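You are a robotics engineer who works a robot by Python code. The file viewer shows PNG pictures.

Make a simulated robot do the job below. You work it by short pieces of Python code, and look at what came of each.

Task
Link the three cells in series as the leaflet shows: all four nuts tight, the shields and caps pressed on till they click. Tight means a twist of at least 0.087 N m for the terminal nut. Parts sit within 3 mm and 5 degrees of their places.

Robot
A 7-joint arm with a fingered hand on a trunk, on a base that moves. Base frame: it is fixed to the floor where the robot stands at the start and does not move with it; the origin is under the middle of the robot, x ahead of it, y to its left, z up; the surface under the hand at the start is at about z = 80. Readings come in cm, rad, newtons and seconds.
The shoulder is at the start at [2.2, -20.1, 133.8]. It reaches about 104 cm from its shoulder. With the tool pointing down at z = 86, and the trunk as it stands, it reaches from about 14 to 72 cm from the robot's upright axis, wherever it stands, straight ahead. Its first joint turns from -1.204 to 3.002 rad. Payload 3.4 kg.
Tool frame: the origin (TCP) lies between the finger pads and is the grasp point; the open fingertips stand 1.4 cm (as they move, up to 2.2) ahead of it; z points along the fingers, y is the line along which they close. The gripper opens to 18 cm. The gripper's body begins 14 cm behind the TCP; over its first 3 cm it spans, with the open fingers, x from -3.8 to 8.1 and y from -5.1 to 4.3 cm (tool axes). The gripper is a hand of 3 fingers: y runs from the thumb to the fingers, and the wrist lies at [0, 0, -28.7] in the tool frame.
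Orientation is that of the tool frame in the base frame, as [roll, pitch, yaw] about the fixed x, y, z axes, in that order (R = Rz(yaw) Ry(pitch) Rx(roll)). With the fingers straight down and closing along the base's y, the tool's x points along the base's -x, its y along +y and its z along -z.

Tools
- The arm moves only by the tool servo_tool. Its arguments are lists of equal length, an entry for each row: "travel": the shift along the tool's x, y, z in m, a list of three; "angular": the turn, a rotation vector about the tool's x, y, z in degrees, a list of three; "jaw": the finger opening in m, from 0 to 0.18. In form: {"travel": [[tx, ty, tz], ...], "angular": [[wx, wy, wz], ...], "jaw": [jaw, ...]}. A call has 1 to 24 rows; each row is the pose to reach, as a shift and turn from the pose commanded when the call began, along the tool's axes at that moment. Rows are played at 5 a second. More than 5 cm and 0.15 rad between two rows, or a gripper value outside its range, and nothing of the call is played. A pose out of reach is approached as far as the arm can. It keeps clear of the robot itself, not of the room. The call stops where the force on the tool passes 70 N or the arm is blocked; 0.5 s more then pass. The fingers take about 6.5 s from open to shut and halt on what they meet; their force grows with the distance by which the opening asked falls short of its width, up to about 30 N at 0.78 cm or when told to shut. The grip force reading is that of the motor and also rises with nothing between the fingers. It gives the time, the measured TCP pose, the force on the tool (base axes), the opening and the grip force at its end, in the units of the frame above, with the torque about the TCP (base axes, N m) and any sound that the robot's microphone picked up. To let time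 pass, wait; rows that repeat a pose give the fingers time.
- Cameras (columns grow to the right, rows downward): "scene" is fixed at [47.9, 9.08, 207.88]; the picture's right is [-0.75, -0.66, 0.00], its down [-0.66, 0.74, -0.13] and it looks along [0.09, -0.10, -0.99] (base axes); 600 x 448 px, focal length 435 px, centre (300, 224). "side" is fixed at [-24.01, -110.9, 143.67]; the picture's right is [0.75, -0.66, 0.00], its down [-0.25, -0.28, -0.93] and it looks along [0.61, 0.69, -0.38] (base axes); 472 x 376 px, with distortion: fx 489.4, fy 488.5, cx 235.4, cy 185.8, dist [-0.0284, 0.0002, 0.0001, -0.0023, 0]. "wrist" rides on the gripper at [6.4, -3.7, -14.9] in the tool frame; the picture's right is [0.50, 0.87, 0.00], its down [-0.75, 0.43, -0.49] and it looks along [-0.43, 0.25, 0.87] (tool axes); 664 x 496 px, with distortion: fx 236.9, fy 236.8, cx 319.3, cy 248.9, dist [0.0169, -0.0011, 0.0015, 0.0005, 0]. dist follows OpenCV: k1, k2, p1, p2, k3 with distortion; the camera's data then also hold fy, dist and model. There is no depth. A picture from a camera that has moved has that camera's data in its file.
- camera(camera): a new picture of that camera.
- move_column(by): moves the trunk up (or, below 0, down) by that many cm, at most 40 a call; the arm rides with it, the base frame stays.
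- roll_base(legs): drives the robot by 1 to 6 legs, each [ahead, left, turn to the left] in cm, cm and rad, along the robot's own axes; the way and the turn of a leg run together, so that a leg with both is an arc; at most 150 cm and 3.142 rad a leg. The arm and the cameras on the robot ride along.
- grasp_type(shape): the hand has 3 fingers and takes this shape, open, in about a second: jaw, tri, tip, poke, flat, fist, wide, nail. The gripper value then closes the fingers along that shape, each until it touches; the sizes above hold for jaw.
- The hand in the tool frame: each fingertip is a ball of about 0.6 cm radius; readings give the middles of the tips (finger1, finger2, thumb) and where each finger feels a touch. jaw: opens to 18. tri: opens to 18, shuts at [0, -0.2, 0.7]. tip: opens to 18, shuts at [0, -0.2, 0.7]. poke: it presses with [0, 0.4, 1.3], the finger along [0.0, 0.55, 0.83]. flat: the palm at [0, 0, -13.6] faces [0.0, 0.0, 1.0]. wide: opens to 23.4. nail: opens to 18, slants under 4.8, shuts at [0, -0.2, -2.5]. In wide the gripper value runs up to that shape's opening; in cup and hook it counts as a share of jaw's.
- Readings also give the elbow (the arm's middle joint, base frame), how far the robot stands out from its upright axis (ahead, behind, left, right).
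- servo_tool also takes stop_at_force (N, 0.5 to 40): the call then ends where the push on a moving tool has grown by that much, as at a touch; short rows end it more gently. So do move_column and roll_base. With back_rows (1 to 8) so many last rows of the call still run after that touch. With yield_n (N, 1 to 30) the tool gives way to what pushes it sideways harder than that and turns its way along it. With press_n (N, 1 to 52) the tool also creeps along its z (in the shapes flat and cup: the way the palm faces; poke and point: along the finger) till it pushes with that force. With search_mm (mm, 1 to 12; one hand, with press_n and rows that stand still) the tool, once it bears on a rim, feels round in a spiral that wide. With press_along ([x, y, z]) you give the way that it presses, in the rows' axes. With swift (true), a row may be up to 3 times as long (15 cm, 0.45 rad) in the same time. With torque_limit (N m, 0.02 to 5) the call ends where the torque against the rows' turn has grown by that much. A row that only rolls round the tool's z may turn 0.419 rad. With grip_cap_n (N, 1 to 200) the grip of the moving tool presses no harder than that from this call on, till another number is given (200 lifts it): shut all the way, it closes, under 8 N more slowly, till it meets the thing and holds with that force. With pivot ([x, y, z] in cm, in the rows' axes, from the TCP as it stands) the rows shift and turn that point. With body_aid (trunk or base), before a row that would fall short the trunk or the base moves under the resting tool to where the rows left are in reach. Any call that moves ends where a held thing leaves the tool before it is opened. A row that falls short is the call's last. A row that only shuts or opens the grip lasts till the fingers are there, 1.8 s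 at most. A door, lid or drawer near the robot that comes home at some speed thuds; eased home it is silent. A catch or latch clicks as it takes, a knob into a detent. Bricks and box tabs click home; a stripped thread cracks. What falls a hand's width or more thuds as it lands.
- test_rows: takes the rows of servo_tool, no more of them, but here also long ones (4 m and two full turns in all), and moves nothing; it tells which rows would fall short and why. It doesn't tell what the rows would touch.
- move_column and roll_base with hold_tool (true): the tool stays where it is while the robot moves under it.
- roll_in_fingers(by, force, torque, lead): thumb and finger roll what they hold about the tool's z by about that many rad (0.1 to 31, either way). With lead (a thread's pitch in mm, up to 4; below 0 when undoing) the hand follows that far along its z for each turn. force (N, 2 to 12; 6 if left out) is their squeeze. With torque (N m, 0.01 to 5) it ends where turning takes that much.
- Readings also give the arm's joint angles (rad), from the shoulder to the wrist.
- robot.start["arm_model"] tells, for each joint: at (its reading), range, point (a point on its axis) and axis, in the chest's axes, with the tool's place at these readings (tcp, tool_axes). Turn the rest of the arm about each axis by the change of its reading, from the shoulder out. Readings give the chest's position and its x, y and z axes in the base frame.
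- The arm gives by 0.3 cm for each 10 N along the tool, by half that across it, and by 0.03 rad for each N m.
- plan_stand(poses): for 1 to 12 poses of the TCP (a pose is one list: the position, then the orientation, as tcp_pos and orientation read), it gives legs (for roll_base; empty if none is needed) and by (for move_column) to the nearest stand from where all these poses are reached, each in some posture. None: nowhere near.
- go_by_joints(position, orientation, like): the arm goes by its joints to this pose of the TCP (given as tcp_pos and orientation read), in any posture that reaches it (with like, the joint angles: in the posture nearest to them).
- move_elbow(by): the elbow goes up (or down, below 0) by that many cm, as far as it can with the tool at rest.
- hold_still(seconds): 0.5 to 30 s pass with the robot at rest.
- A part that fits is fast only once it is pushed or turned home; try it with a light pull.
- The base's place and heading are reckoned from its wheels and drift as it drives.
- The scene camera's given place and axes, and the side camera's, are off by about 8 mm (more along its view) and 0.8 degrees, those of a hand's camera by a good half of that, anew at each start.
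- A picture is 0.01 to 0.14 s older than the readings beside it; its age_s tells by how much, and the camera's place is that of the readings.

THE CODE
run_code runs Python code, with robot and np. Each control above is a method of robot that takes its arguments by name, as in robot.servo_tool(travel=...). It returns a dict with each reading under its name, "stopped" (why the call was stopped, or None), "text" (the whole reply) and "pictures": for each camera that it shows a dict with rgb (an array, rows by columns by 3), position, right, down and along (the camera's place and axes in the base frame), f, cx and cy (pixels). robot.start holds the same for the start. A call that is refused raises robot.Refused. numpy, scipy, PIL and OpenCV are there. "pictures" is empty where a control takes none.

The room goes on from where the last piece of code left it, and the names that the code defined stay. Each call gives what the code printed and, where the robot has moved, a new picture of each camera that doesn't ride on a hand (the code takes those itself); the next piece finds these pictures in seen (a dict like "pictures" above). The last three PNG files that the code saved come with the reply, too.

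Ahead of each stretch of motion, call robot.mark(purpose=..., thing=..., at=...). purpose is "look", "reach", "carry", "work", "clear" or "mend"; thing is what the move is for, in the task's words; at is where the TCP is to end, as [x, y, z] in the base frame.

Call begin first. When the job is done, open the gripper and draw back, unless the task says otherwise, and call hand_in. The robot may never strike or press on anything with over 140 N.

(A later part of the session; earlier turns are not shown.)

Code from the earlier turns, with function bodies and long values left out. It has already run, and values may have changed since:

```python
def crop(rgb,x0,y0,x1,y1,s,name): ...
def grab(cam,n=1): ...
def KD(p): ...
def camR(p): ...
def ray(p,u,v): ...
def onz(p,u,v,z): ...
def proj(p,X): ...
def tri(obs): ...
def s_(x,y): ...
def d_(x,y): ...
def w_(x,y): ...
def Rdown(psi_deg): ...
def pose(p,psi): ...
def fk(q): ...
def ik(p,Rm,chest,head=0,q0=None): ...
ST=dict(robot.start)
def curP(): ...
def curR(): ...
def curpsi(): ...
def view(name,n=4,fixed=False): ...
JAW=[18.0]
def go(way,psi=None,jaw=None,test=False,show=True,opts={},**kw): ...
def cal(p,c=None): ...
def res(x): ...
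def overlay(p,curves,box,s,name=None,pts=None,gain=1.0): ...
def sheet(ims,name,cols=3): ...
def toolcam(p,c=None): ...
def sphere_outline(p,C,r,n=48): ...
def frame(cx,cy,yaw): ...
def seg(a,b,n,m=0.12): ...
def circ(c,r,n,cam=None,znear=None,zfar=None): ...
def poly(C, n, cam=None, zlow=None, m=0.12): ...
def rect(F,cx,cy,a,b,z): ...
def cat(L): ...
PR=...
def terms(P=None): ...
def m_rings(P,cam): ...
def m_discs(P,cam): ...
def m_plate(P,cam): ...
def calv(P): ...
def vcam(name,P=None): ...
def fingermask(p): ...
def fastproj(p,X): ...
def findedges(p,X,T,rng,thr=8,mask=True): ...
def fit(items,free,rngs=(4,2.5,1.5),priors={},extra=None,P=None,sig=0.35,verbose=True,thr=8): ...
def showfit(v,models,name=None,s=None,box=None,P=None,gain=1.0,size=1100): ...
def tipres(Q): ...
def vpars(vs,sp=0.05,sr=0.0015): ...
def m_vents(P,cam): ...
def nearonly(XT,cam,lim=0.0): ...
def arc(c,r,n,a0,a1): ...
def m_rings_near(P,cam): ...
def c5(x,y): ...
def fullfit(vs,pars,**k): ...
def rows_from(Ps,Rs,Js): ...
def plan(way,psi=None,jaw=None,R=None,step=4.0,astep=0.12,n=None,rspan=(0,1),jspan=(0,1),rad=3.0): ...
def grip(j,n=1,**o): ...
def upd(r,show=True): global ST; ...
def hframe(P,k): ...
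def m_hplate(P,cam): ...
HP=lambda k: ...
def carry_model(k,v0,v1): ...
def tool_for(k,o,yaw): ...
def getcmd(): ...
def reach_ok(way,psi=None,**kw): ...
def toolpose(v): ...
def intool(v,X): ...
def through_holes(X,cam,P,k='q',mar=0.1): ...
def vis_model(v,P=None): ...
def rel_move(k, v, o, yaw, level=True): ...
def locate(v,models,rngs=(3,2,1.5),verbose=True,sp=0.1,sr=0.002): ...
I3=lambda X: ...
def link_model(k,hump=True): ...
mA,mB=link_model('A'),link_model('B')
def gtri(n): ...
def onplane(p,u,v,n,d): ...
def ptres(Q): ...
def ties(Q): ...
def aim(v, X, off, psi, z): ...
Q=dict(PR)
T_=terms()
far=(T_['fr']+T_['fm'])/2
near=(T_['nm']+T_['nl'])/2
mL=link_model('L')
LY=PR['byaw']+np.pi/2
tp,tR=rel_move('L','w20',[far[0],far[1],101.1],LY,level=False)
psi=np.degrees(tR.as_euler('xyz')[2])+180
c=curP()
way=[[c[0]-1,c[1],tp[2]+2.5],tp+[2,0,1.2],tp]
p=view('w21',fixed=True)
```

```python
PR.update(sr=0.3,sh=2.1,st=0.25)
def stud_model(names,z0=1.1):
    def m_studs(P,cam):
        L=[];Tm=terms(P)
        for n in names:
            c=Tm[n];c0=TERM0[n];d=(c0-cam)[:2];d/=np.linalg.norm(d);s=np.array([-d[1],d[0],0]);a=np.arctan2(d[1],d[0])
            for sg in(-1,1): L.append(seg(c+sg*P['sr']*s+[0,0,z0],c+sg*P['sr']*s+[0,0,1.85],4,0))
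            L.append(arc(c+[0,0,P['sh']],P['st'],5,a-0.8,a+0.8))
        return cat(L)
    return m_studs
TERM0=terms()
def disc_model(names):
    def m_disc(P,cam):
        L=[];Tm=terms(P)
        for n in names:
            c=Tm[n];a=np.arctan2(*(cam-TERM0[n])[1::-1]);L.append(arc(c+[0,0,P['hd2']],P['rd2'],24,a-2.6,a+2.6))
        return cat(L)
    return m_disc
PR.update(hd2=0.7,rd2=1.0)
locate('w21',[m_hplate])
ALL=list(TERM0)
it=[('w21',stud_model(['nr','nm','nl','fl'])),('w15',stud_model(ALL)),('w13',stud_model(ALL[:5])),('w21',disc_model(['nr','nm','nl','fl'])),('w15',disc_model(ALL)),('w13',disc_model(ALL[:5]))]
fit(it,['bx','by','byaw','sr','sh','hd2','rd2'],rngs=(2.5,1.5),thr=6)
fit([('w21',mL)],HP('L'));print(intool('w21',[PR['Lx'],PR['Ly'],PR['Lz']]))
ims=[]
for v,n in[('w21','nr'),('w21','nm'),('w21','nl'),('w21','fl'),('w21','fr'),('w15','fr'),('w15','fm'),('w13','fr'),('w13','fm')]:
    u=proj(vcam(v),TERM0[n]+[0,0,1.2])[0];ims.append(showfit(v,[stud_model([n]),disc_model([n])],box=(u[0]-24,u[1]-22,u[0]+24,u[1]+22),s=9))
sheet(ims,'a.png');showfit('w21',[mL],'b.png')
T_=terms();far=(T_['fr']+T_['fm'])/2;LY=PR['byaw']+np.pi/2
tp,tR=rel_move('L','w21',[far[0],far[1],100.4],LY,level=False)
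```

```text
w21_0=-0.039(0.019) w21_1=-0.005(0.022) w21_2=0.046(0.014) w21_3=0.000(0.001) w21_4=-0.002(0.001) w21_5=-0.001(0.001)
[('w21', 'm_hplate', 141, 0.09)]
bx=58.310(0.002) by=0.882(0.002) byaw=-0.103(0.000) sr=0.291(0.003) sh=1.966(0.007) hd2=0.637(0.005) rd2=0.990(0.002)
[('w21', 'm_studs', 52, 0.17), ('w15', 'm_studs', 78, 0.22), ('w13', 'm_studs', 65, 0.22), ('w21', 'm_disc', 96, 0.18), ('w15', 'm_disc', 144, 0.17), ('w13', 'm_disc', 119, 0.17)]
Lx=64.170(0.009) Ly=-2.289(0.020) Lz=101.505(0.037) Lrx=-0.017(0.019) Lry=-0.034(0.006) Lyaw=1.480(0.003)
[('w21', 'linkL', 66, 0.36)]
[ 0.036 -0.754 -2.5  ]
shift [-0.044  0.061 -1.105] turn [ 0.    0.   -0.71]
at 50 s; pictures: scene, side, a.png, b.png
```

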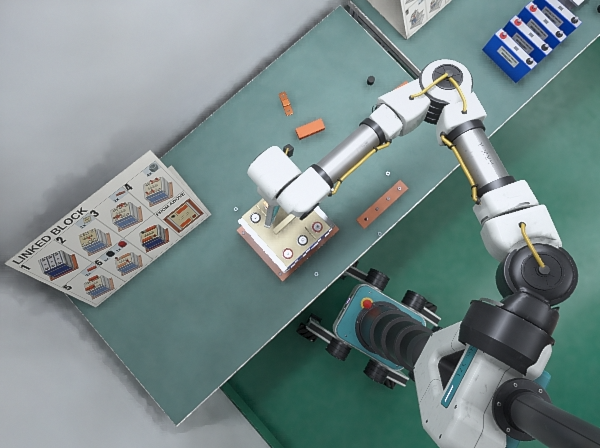

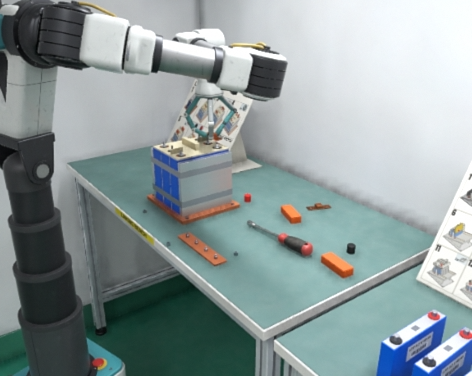

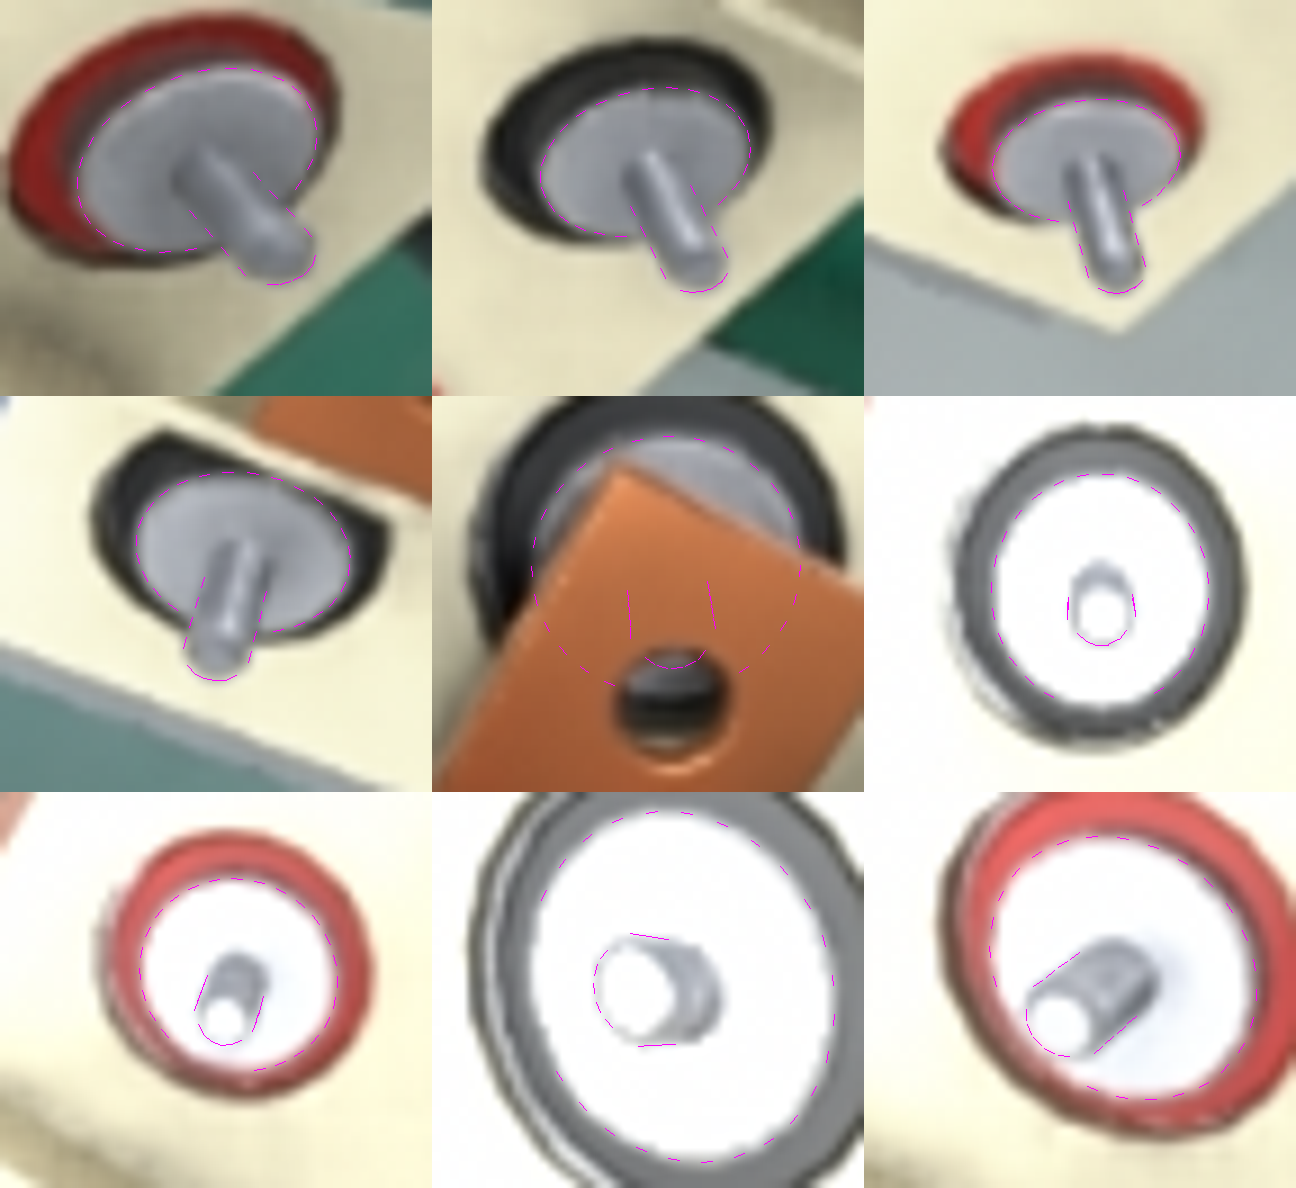

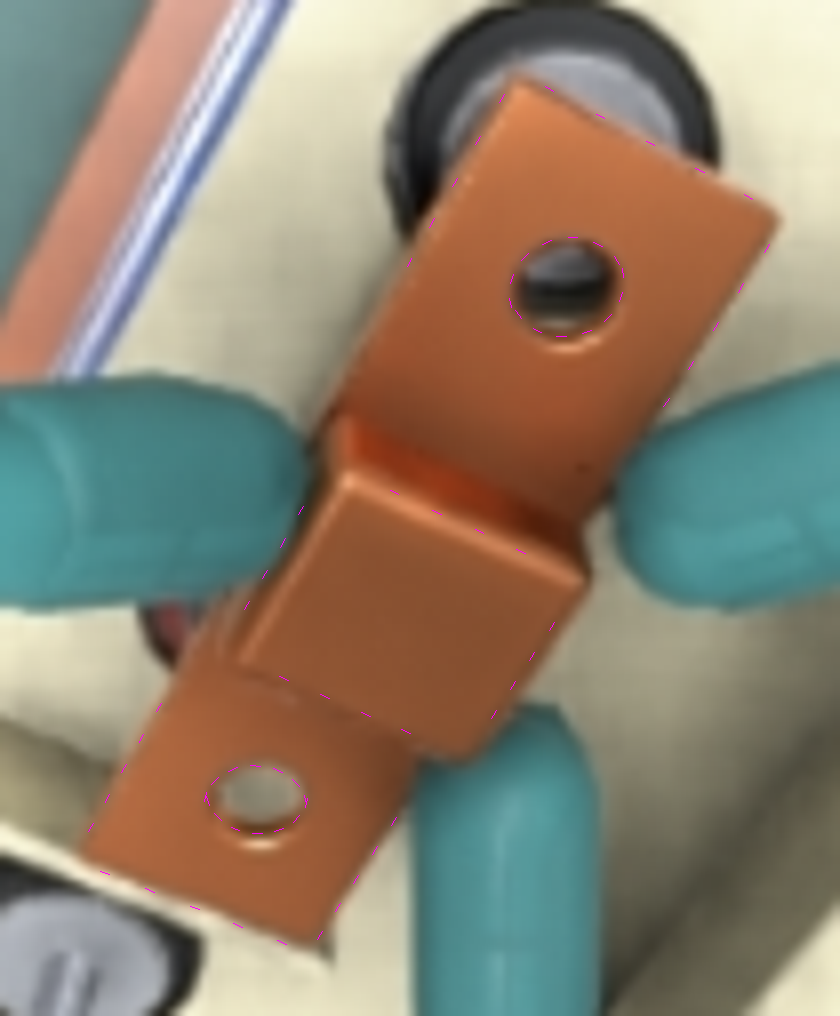

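```python
c=curP()
go([c+[-0.01,-0.02,-0.8],c+[-0.01,-0.02,-2.9]],R=tR,step=0.3,rspan=(0,0.25),opts=dict(stop_at_force=2.5))
p=view('w22',fixed=True);carry_model('L','w21','w22')
locate('w22',[m_hplate]);fit([('w22',mL)],HP('L'));print(intool('w22',[PR['Lx'],PR['Ly'],PR['Lz']]),toolpose('w22')[0])
crop(p['rgb'],230,170,410,330,7,'a.png')
```

```text
STOPPED stopped in row 11: the force on the tool changed by as much as was asked; the commanded pose now lies on the row's line, as far along as the tool got
time: 52.9 | tcp_pos: [63.5, -2.21, 96.67] | orientation: [3.14, 0.005, -1.697] | ft_force: [-1.0, -0.7, -0.6] | torque: [0.0, 0.05, 0.01] | gripper_width: 2.71 | grasp_force: 4.9 | fingertips: [[1.55, 0.87, -2.48], [-1.34, 0.88, -2.53], [0.05, -2.2, -2.49]] | touch: [[1.33, 0.46, -1.95], [-1.1, 0.42, -1.93], [-0.03, -1.87, -2.52]] | joint angles: [1.232, 0.798, -1.389, 2.08, 1.328, -1.627, -1.56] | elbow: [49.39, -36.03, 124.44] | joints allow a turn about the tool's z of: [4.712, -1.396] | stopped in row 11: the force on the tool changed by as much as was asked; the commanded pose now lies on the row's line, as far along as the tool got
w22_0=-0.044(0.016) w22_1=-0.005(0.019) w22_2=0.119(0.013) w22_3=-0.001(0.001) w22_4=-0.001(0.001) w22_5=-0.001(0.000)
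[('w22', 'm_hplate', 134, 0.1)]
Lx=64.166(0.010) Ly=-2.543(0.024) Lz=99.433(0.046) Lrx=-0.032(0.018) Lry=0.029(0.006) Lyaw=1.466(0.002)
[('w22', 'linkL', 63, 0.41)]
[ 0.151 -0.79  -2.715] [63.395 -2.285 96.72 ]
at 53 s; pictures: scene, side, a.png
```

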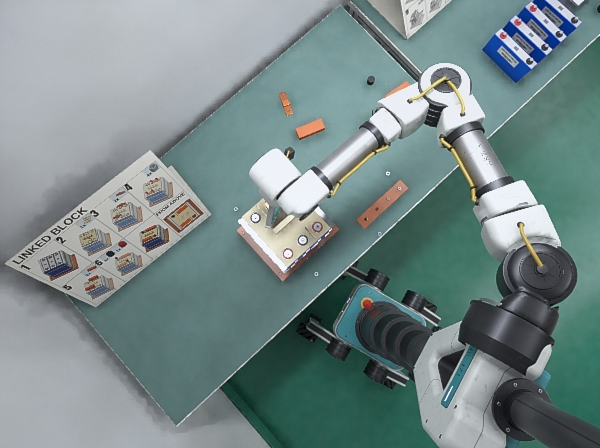

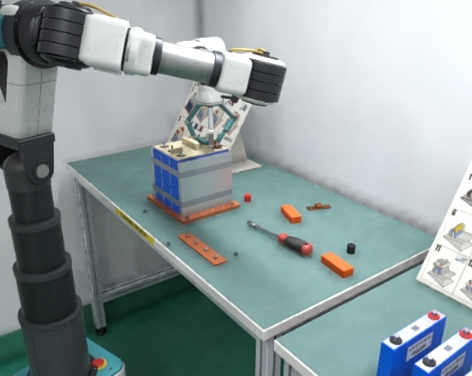

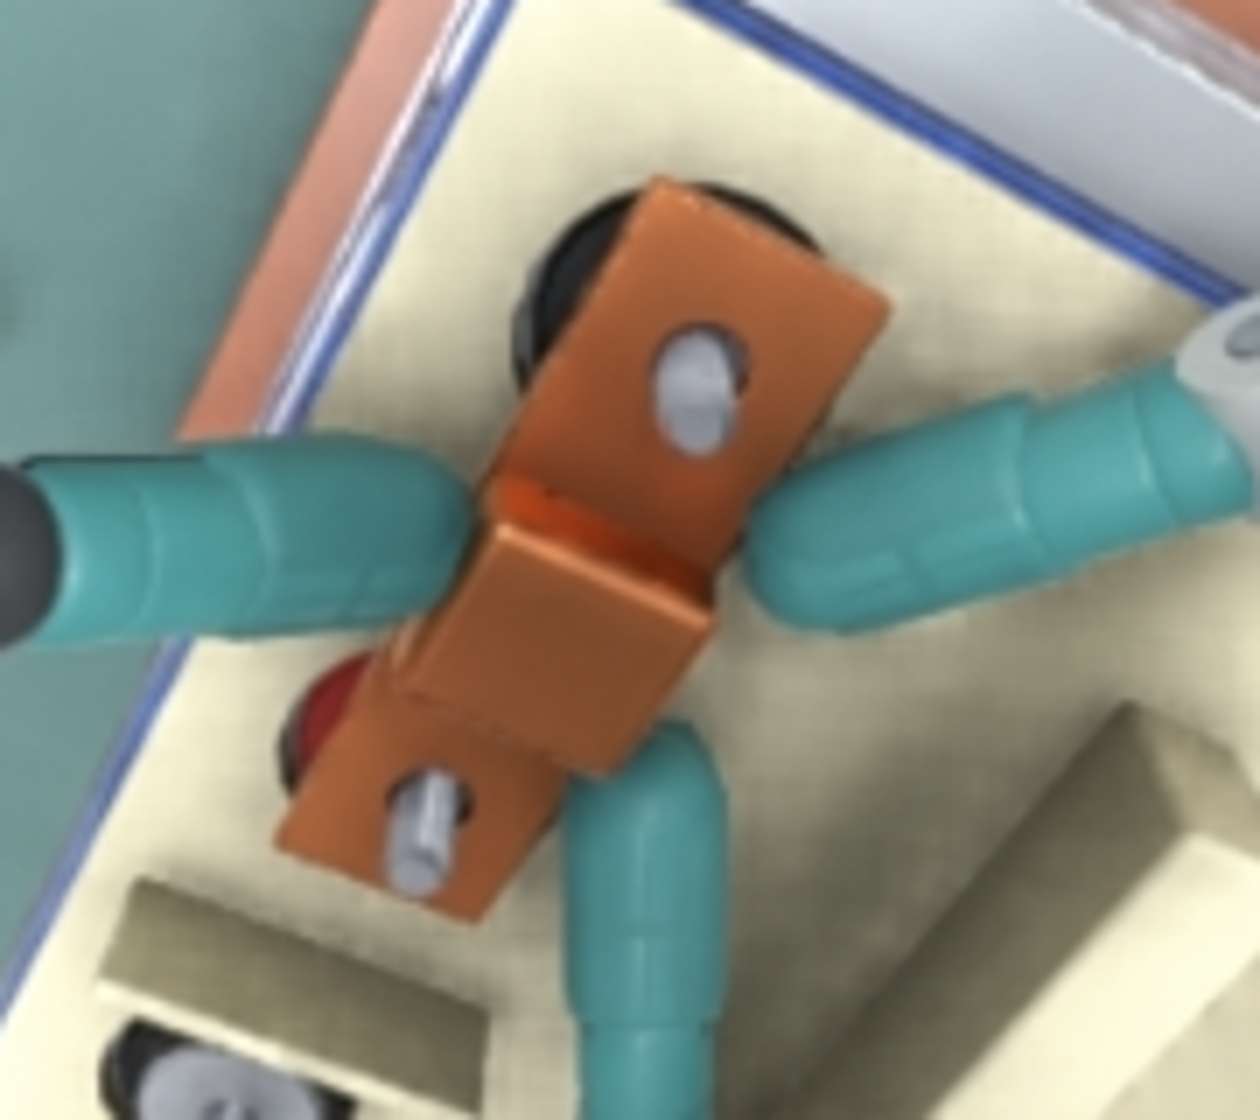

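```python
c=curP()
psiB=np.degrees(PR['Byaw'])-180
tg=np.array([PR['Bx'],PR['By'],82.5])+Rdown(psiB).apply([0,0.6,0])
print(reach_ok([c+[0,0,4.5],[tg[0]-4,tg[1]+4,100],tg,tg-[0,0,4.6]],psiB,rad=6))
robot.mark(purpose='clear',thing='first link',at=list(c+[0,0,4]))
grip(4.2)
go([c+[0,0,4.0]],step=1.6)
p=view('w23',fixed=True);crop(p['rgb'],200,120,480,370,5,'a.png')
locate('w23',[m_hplate]);PR.update(Lx=far[0],Ly=far[1],Lz=98.9,Lrx=0,Lry=0,Lyaw=LY);fit([('w23',mL)],['Lx','Ly','Lyaw']);print(far,LY);showfit('w23',[mL],'b.png')
```

```text
True
time: 54.1 | tcp_pos: [63.43, -2.29, 96.8] | orientation: [3.14, 0.005, -1.697] | ft_force: [-0.9, -0.3, 0.0] | mean force: [0.06, -0.08, -0.44] | torque: [0.0, 0.03, -0.04] | gripper_width: 4.24 | grasp_force: 0.1 | fingertips: [[2.3, 1.44, -2.46], [-2.31, 1.4, -2.5], [0.01, -2.82, -2.52]] | joint angles: [1.23, 0.799, -1.389, 2.084, 1.326, -1.627, -1.559] | elbow: [49.39, -36.03, 124.44] | joints allow a turn about the tool's z of: [4.712, -1.396]
time: 55.4 | tcp_pos: [63.52, -2.13, 100.71] | orientation: [3.14, 0.005, -1.697] | ft_force: [-0.5, -0.1, -0.8] | torque: [0.0, 0.02, -0.04] | gripper_width: 4.24 | grasp_force: 0.0 | fingertips: [[2.3, 1.44, -2.46], [-2.31, 1.4, -2.5], [0.01, -2.82, -2.52]] | joint angles: [1.285, 0.796, -1.347, 2.098, 1.4, -1.682, -1.546] | elbow: [49.66, -35.87, 126.2] | joints allow a turn about the tool's z of: [4.538, -1.396]
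w23_0=-0.041(0.023) w23_1=-0.003(0.027) w23_2=0.066(0.015) w23_3=-0.001(0.001) w23_4=0.000(0.001) w23_5=-0.001(0.001)
[('w23', 'm_hplate', 145, 0.13)]
Lx=63.960(0.006) Ly=-2.238(0.009) Lyaw=1.468(0.003)
[('w23', 'linkL', 67, 0.38)]
[64.124 -2.237 97.968] 1.4674564001353265
at 55 s; pictures: scene, side, a.png, b.png
```

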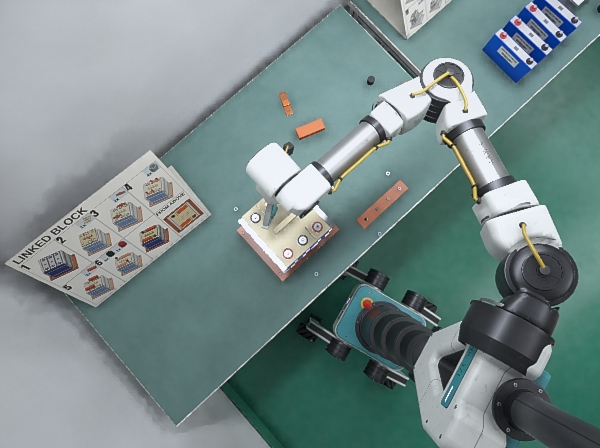

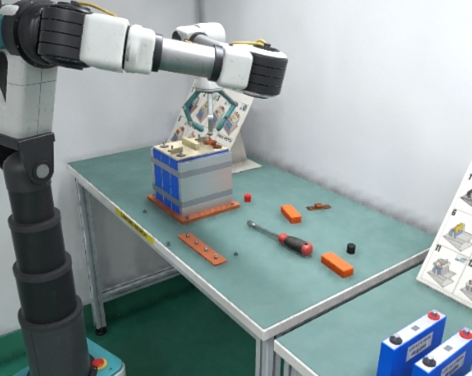

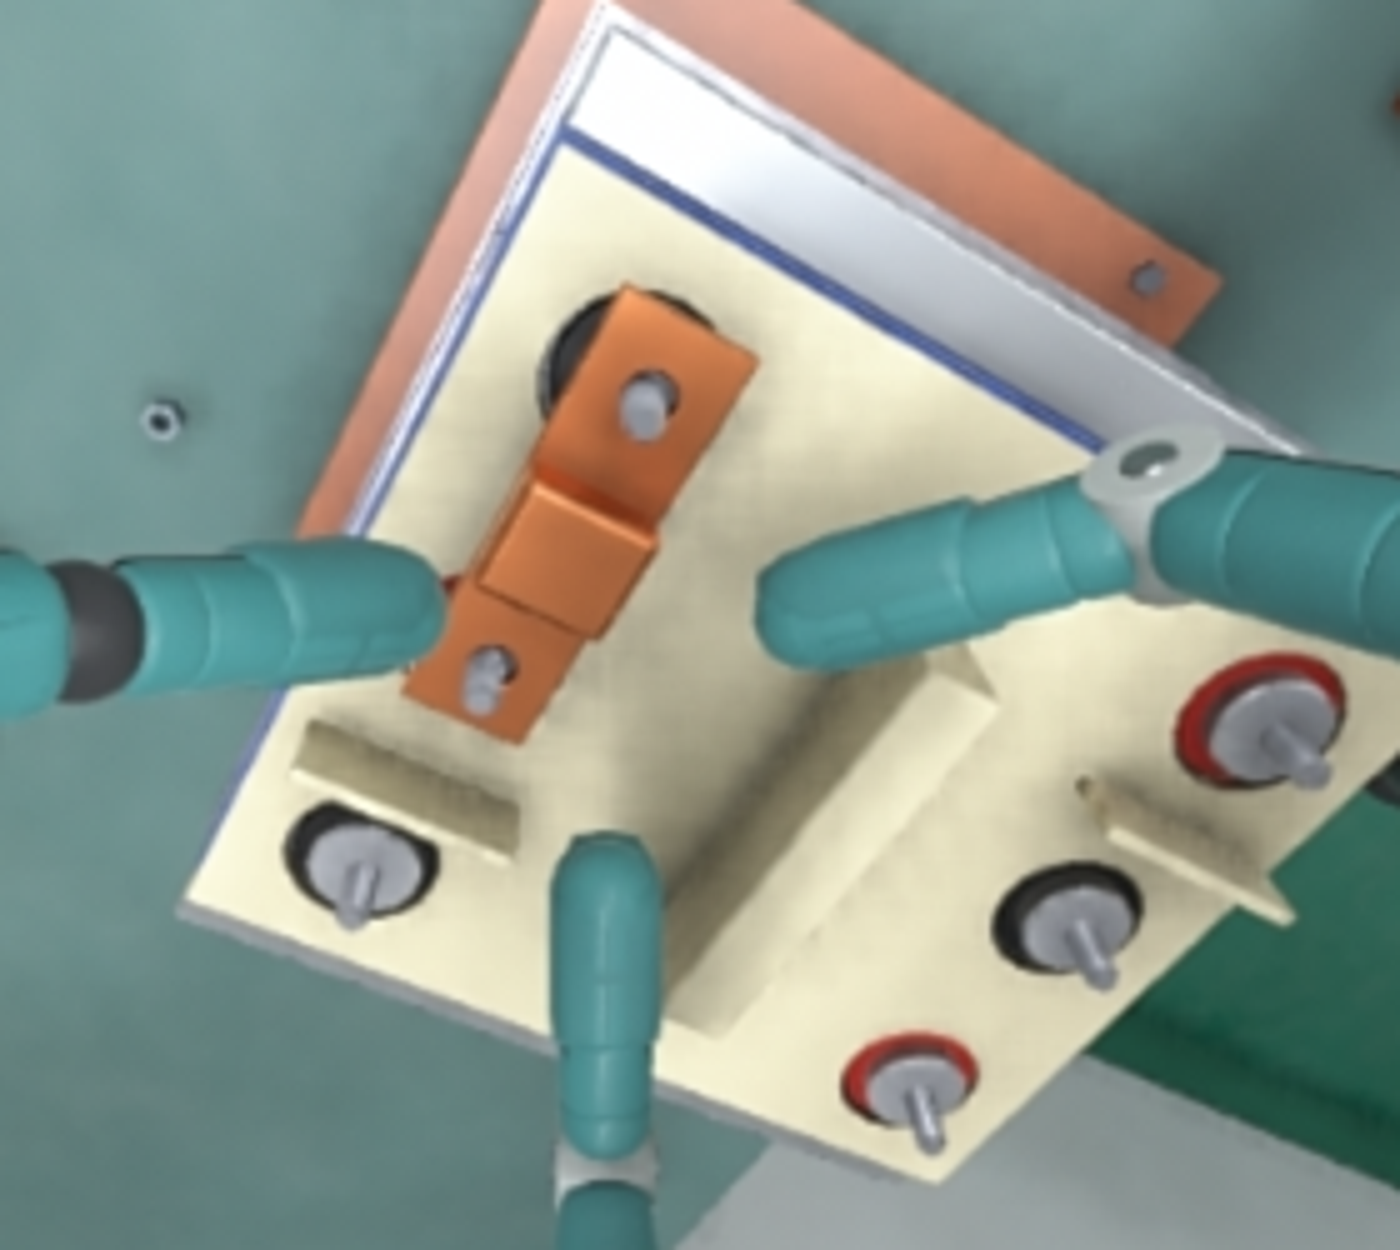

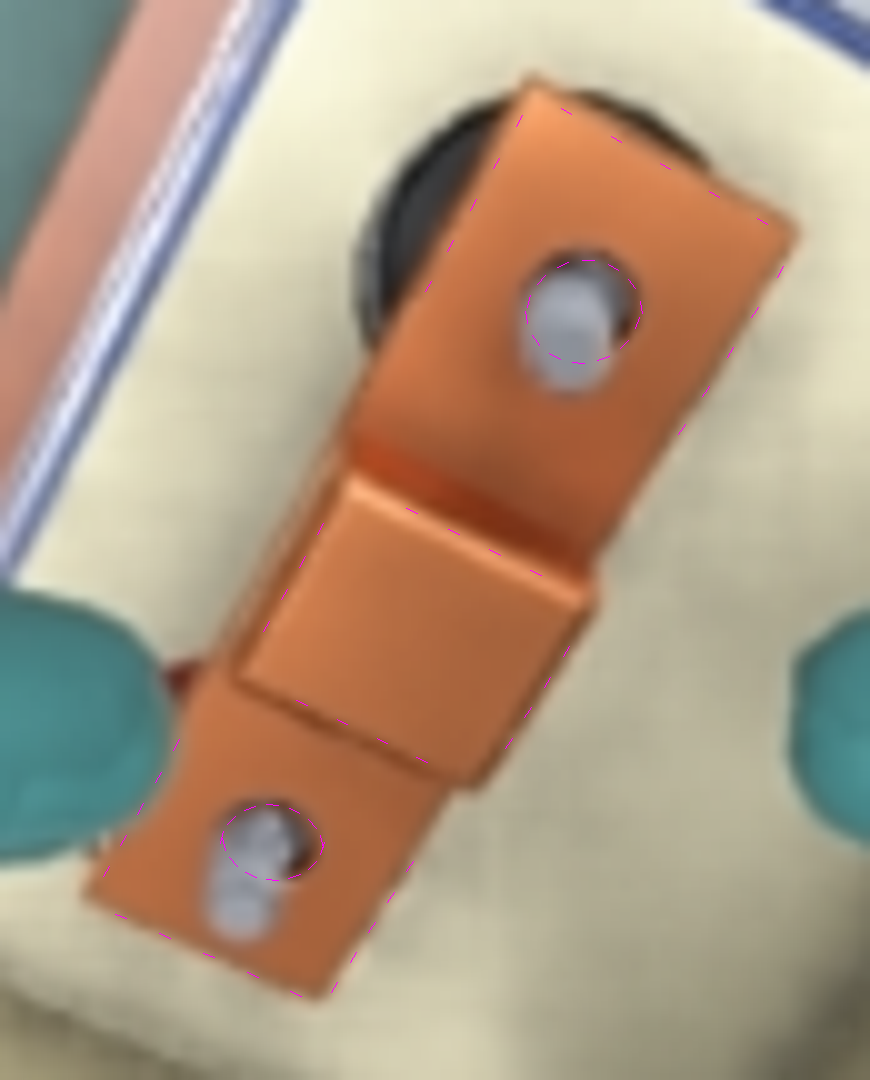

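```python
LINKF=[PR[k] for k in HP('L')]
robot.mark(purpose='reach',thing='second link',at=[tg[0],tg[1],78.3])
way=[[tg[0]-4,tg[1]+4,99],tg]
assert reach_ok(way,psiB,rad=8,rspan=(0,0.9))
go(way,psiB,rad=8,rspan=(0,0.9),astep=0.135)
p=view('w24',fixed=True);crop(p['rgb'],0,0,664,496,2,'a.png')
Q=dict(PR);fit([('w24',mB)],['Bx','By','Bz','Byaw'],P=Q);print(intool('w24',[Q['Bx'],Q['By'],Q['Bz']]))
Q=dict(PR);fit([('w24',mB)],['Bx','By','Byaw'],P=Q);print(intool('w24',[Q['Bx'],Q['By'],Q['Bz']]));showfit('w24',[mB],'b.png',P=Q)
```

```text
time: 60.4 | tcp_pos: [84.94, -26.97, 82.49] | orientation: [-3.141, -0.006, 2.653] | ft_force: [-0.2, 0.6, -0.1] | torque: [0.05, -0.01, -0.03] | gripper_width: 4.24 | grasp_force: 0.0 | fingertips: [[2.3, 1.44, -2.46], [-2.31, 1.4, -2.5], [0.01, -2.82, -2.52]] | joint angles: [1.107, 0.703, -1.29, 0.986, 1.29, -1.351, -0.614] | elbow: [49.18, -33.21, 120.55] | joints allow a turn about the tool's z of: [3.665, -2.269]
Bx=84.773(0.014) By=-27.134(0.006) Bz=80.555(0.033) Byaw=2.651(0.002)
[('w24', 'linkB', 69, 0.11)]
[-0.059 -0.561  1.946]
Bx=84.816(0.006) By=-27.131(0.006) Byaw=2.651(0.002)
[('w24', 'linkB', 69, 0.16)]
[-0.096 -0.539  2.052]
at 60 s; pictures: scene, side, a.png, b.png
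```

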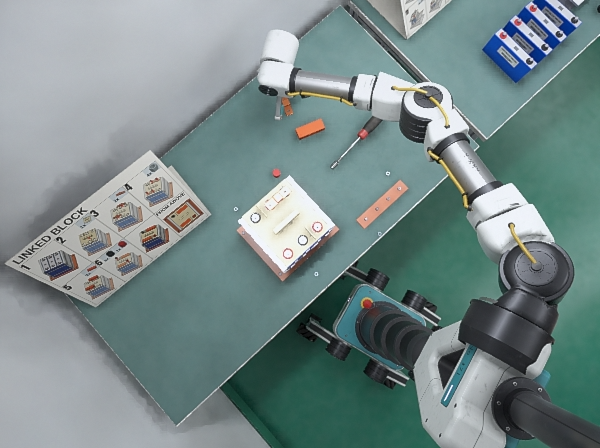

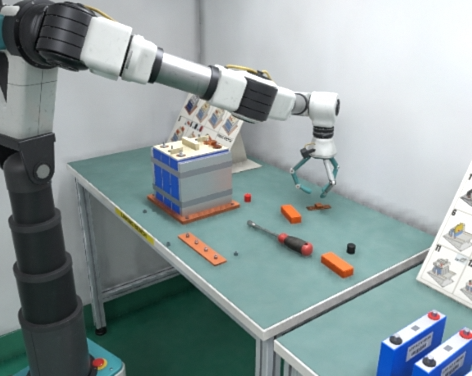

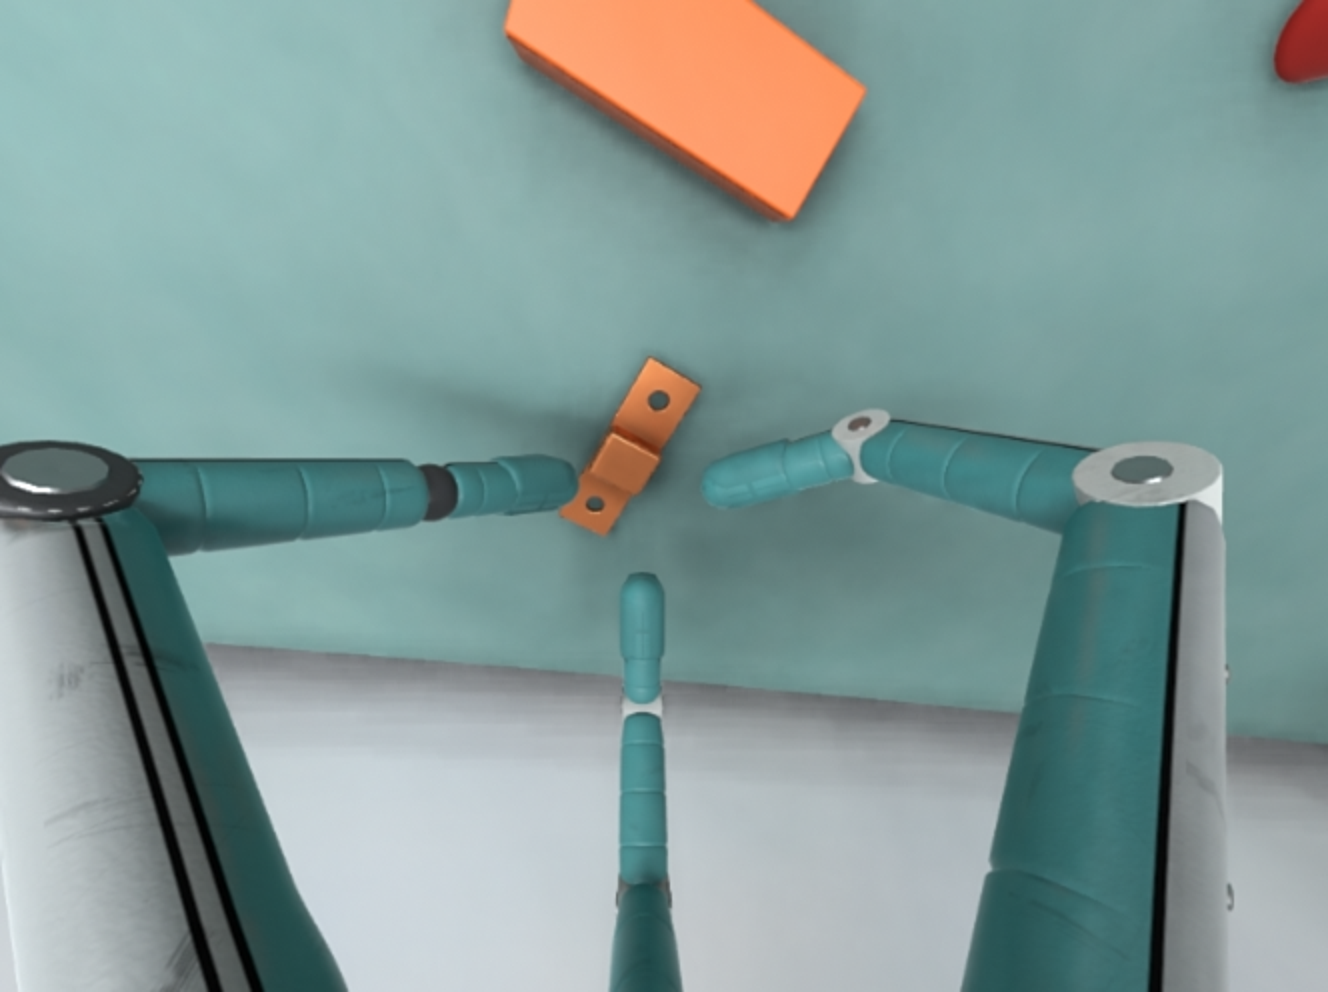

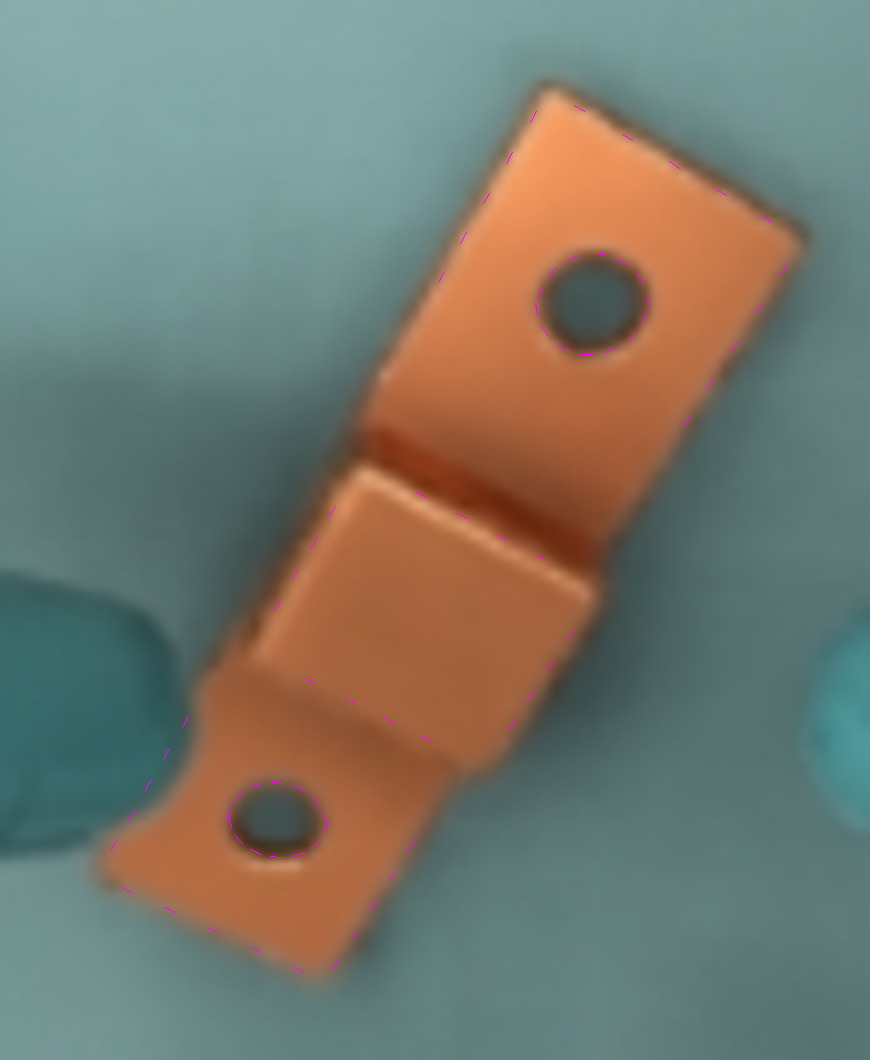

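```python
tg=aim('w24',[84.79,-27.13],[0,-0.6],psiB,78.42);print(tg)
go([tg+[0,0,1.5],tg],psiB,step=1.3)
def stand(nmax=3):
    for i in range(nmax):
        grip(JAW[0],n=4 if i==0 else 3,press_n=3)
        if ST['ft_force'][2]>1.5 and 'touch' in ST: return True
    return False
assert stand()
grip(0,n=2,press_n=3,grip_cap_n=5)
p=view('w25');PR.update(zip(HP('L'),[Q[k] for k in HP('B')]));fit([('w25',mL)],HP('L'));print(intool('w25',[PR['Lx'],PR['Ly'],PR['Lz']]))
T_=terms();near=(T_['nm']+T_['nl'])/2
robot.mark(purpose='carry',thing='second link',at=[near[0]+0.6,near[1],96.7])
go([curP()+[0,0,2.6]],step=0.75)
p=view('w26');carry_model('L','w25','w26')
fit([('w26',mL)],HP('L'));print(intool('w26',[PR['Lx'],PR['Ly'],PR['Lz']]))
showfit('w26',[mL],'a.png',box=(230,170,410,330),s=7)
```

```text
[ 85.021 -26.952  78.408]
time: 62.0 | tcp_pos: [85.1, -26.84, 78.39] | orientation: [-3.141, -0.006, 2.653] | ft_force: [-0.5, 0.4, 0.1] | torque: [0.02, 0.04, 0.04] | gripper_width: 4.24 | grasp_force: 0.0 | fingertips: [[2.3, 1.44, -2.46], [-2.31, 1.4, -2.5], [0.01, -2.82, -2.52]] | joint angles: [1.072, 0.625, -1.292, 0.836, 1.283, -1.283, -0.682] | elbow: [50.1, -30.67, 118.62] | joints allow a turn about the tool's z of: [3.84, -2.269]
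time: 63.2 | tcp_pos: [85.13, -26.75, 78.21] | orientation: [-3.139, -0.006, 2.653] | ft_force: [-1.5, -0.9, 3.8] | mean force: [0.07, -0.4, 1.64] | torque: [-0.08, 0.02, -0.05] | gripper_width: 4.28 | grasp_force: 0.0 | fingertips: [[2.3, 1.44, -2.46], [-2.31, 1.4, -2.5], [-0.06, -2.65, -2.41]] | touch: [-, -, [-0.04, -2.77, -1.76]] | joint angles: [1.072, 0.614, -1.292, 0.817, 1.283, -1.279, -0.691] | elbow: [49.91, -29.89, 118.5] | joints allow a turn about the tool's z of: [3.84, -2.269]
time: 65.2 | tcp_pos: [85.11, -26.72, 78.2] | orientation: [-3.141, -0.006, 2.653] | ft_force: [0.4, 0.3, 3.4] | mean force: [-0.06, -0.32, 3.31] | torque: [-0.01, 0.01, -0.02] | gripper_width: 2.67 | grasp_force: 5.4 | fingertips: [[1.43, 0.94, -2.46], [-1.25, 0.93, -2.54], [-0.02, -2.07, -2.54]] | touch: [[1.18, 0.48, -1.95], [-1.22, 0.51, -2.01], [-0.03, -1.86, -2.26]] | joint angles: [1.07, 0.616, -1.29, 0.82, 1.283, -1.279, -0.689] | elbow: [49.92, -29.83, 118.59] | joints allow a turn about the tool's z of: [3.84, -2.269]
Lx=84.727(0.018) Ly=-27.187(0.005) Lz=80.648(0.036) Lrx=0.036(0.016) Lry=-0.009(0.006) Lyaw=2.630(0.002)
[('w25', 'linkL', 63, 0.15)]
[ 0.115 -0.614 -2.449]
time: 67.0 | tcp_pos: [85.11, -26.81, 80.64] | orientation: [-3.141, -0.006, 2.653] | ft_force: [-0.8, -0.1, 0.6] | torque: [0.0, 0.0, -0.02] | gripper_width: 2.6 | grasp_force: 5.1 | fingertips: [[1.41, 0.96, -2.56], [-1.25, 0.93, -2.54], [-0.06, -2.19, -2.46]] | touch: [[1.18, 0.44, -1.98], [-1.12, 0.49, -2.02], [0.02, -1.72, -2.52]] | joint angles: [1.086, 0.665, -1.276, 0.916, 1.276, -1.326, -0.648] | elbow: [49.52, -31.48, 119.12] | joints allow a turn about the tool's z of: [3.84, -2.269]
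Lx=84.802(0.018) Ly=-27.322(0.005) Lz=83.128(0.037) Lrx=0.038(0.018) Lry=-0.009(0.006) Lyaw=2.657(0.002)
[('w26', 'linkL', 65, 0.18)]
[ 0.158 -0.704 -2.42 ]
at 67 s; pictures: scene, side, a.png
```

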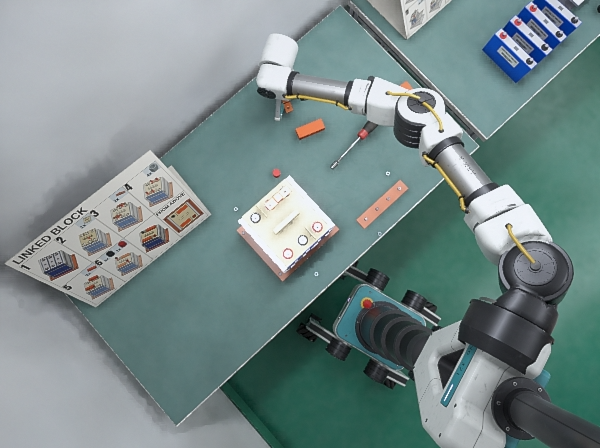

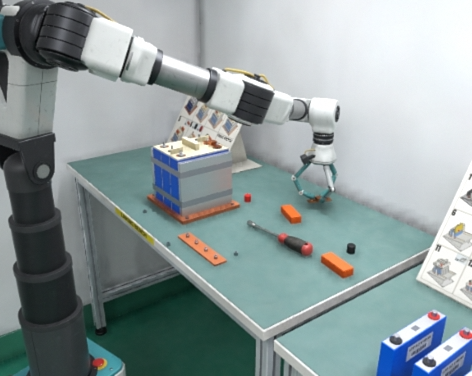

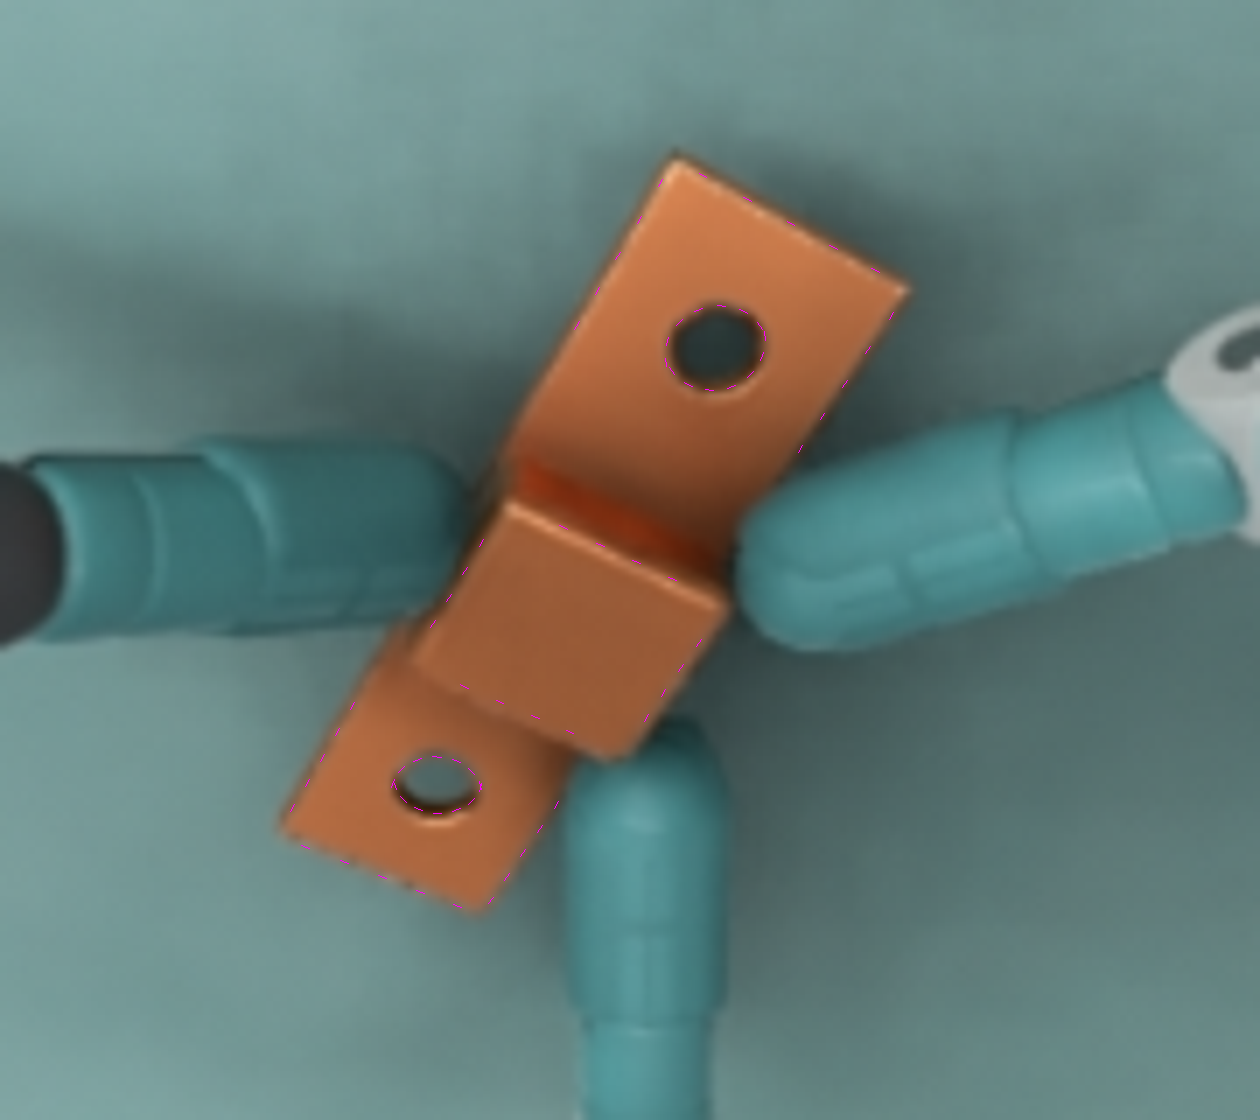

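```python
tp,tR=rel_move('L','w26',[near[0],near[1],101.2],LY,level=False)
psi=np.degrees(tR.as_euler('xyz')[2])-180;c=curP();print(psi)
way=[[c[0]-7,c[1]+7,tp[2]+3],tp+[2,-2,2],tp]
assert reach_ok(way,psi,rad=8,step=3.6,rspan=(0.1,0.9))
go(way,psi,rad=8,step=3.6,rspan=(0.1,0.9))
p=view('w27',fixed=True);carry_model('L','w26','w27')
crop(p['rgb'],0,0,664,496,2,'a.png')
locate('w27',[m_hplate],rngs=(5,3,1.5),sp=0.2)
showfit('w27',[mL,m_hplate],'b.png')
```

```text
shift [-32.083  30.547  18.072] turn [  0.      0.    -68.139]
-96.30972796060574
time: 71.5 | tcp_pos: [53.01, 3.74, 98.75] | orientation: [-3.139, -0.004, 1.468] | ft_force: [0.3, 0.2, -1.4] | torque: [-0.04, 0.0, 0.0] | gripper_width: 2.61 | grasp_force: 5.0 | fingertips: [[1.41, 0.96, -2.56], [-1.25, 0.93, -2.54], [-0.01, -2.06, -2.49]] | touch: [[1.35, 0.39, -2.03], [-1.15, 0.47, -1.99], [-0.02, -1.77, -2.46]] | joint angles: [1.183, 0.684, -1.356, 2.321, 1.319, -1.745, 1.888] | elbow: [50.78, -32.57, 122.47] | joints allow a turn about the tool's z of: [1.222, -4.887]
w27_0=-0.205(0.020) w27_1=-0.126(0.024) w27_2=0.177(0.015) w27_3=0.000(0.001) w27_4=0.001(0.001) w27_5=0.001(0.001)
[('w27', 'm_hplate', 131, 0.14)]
at 72 s; pictures: scene, side, a.png, b.png
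```

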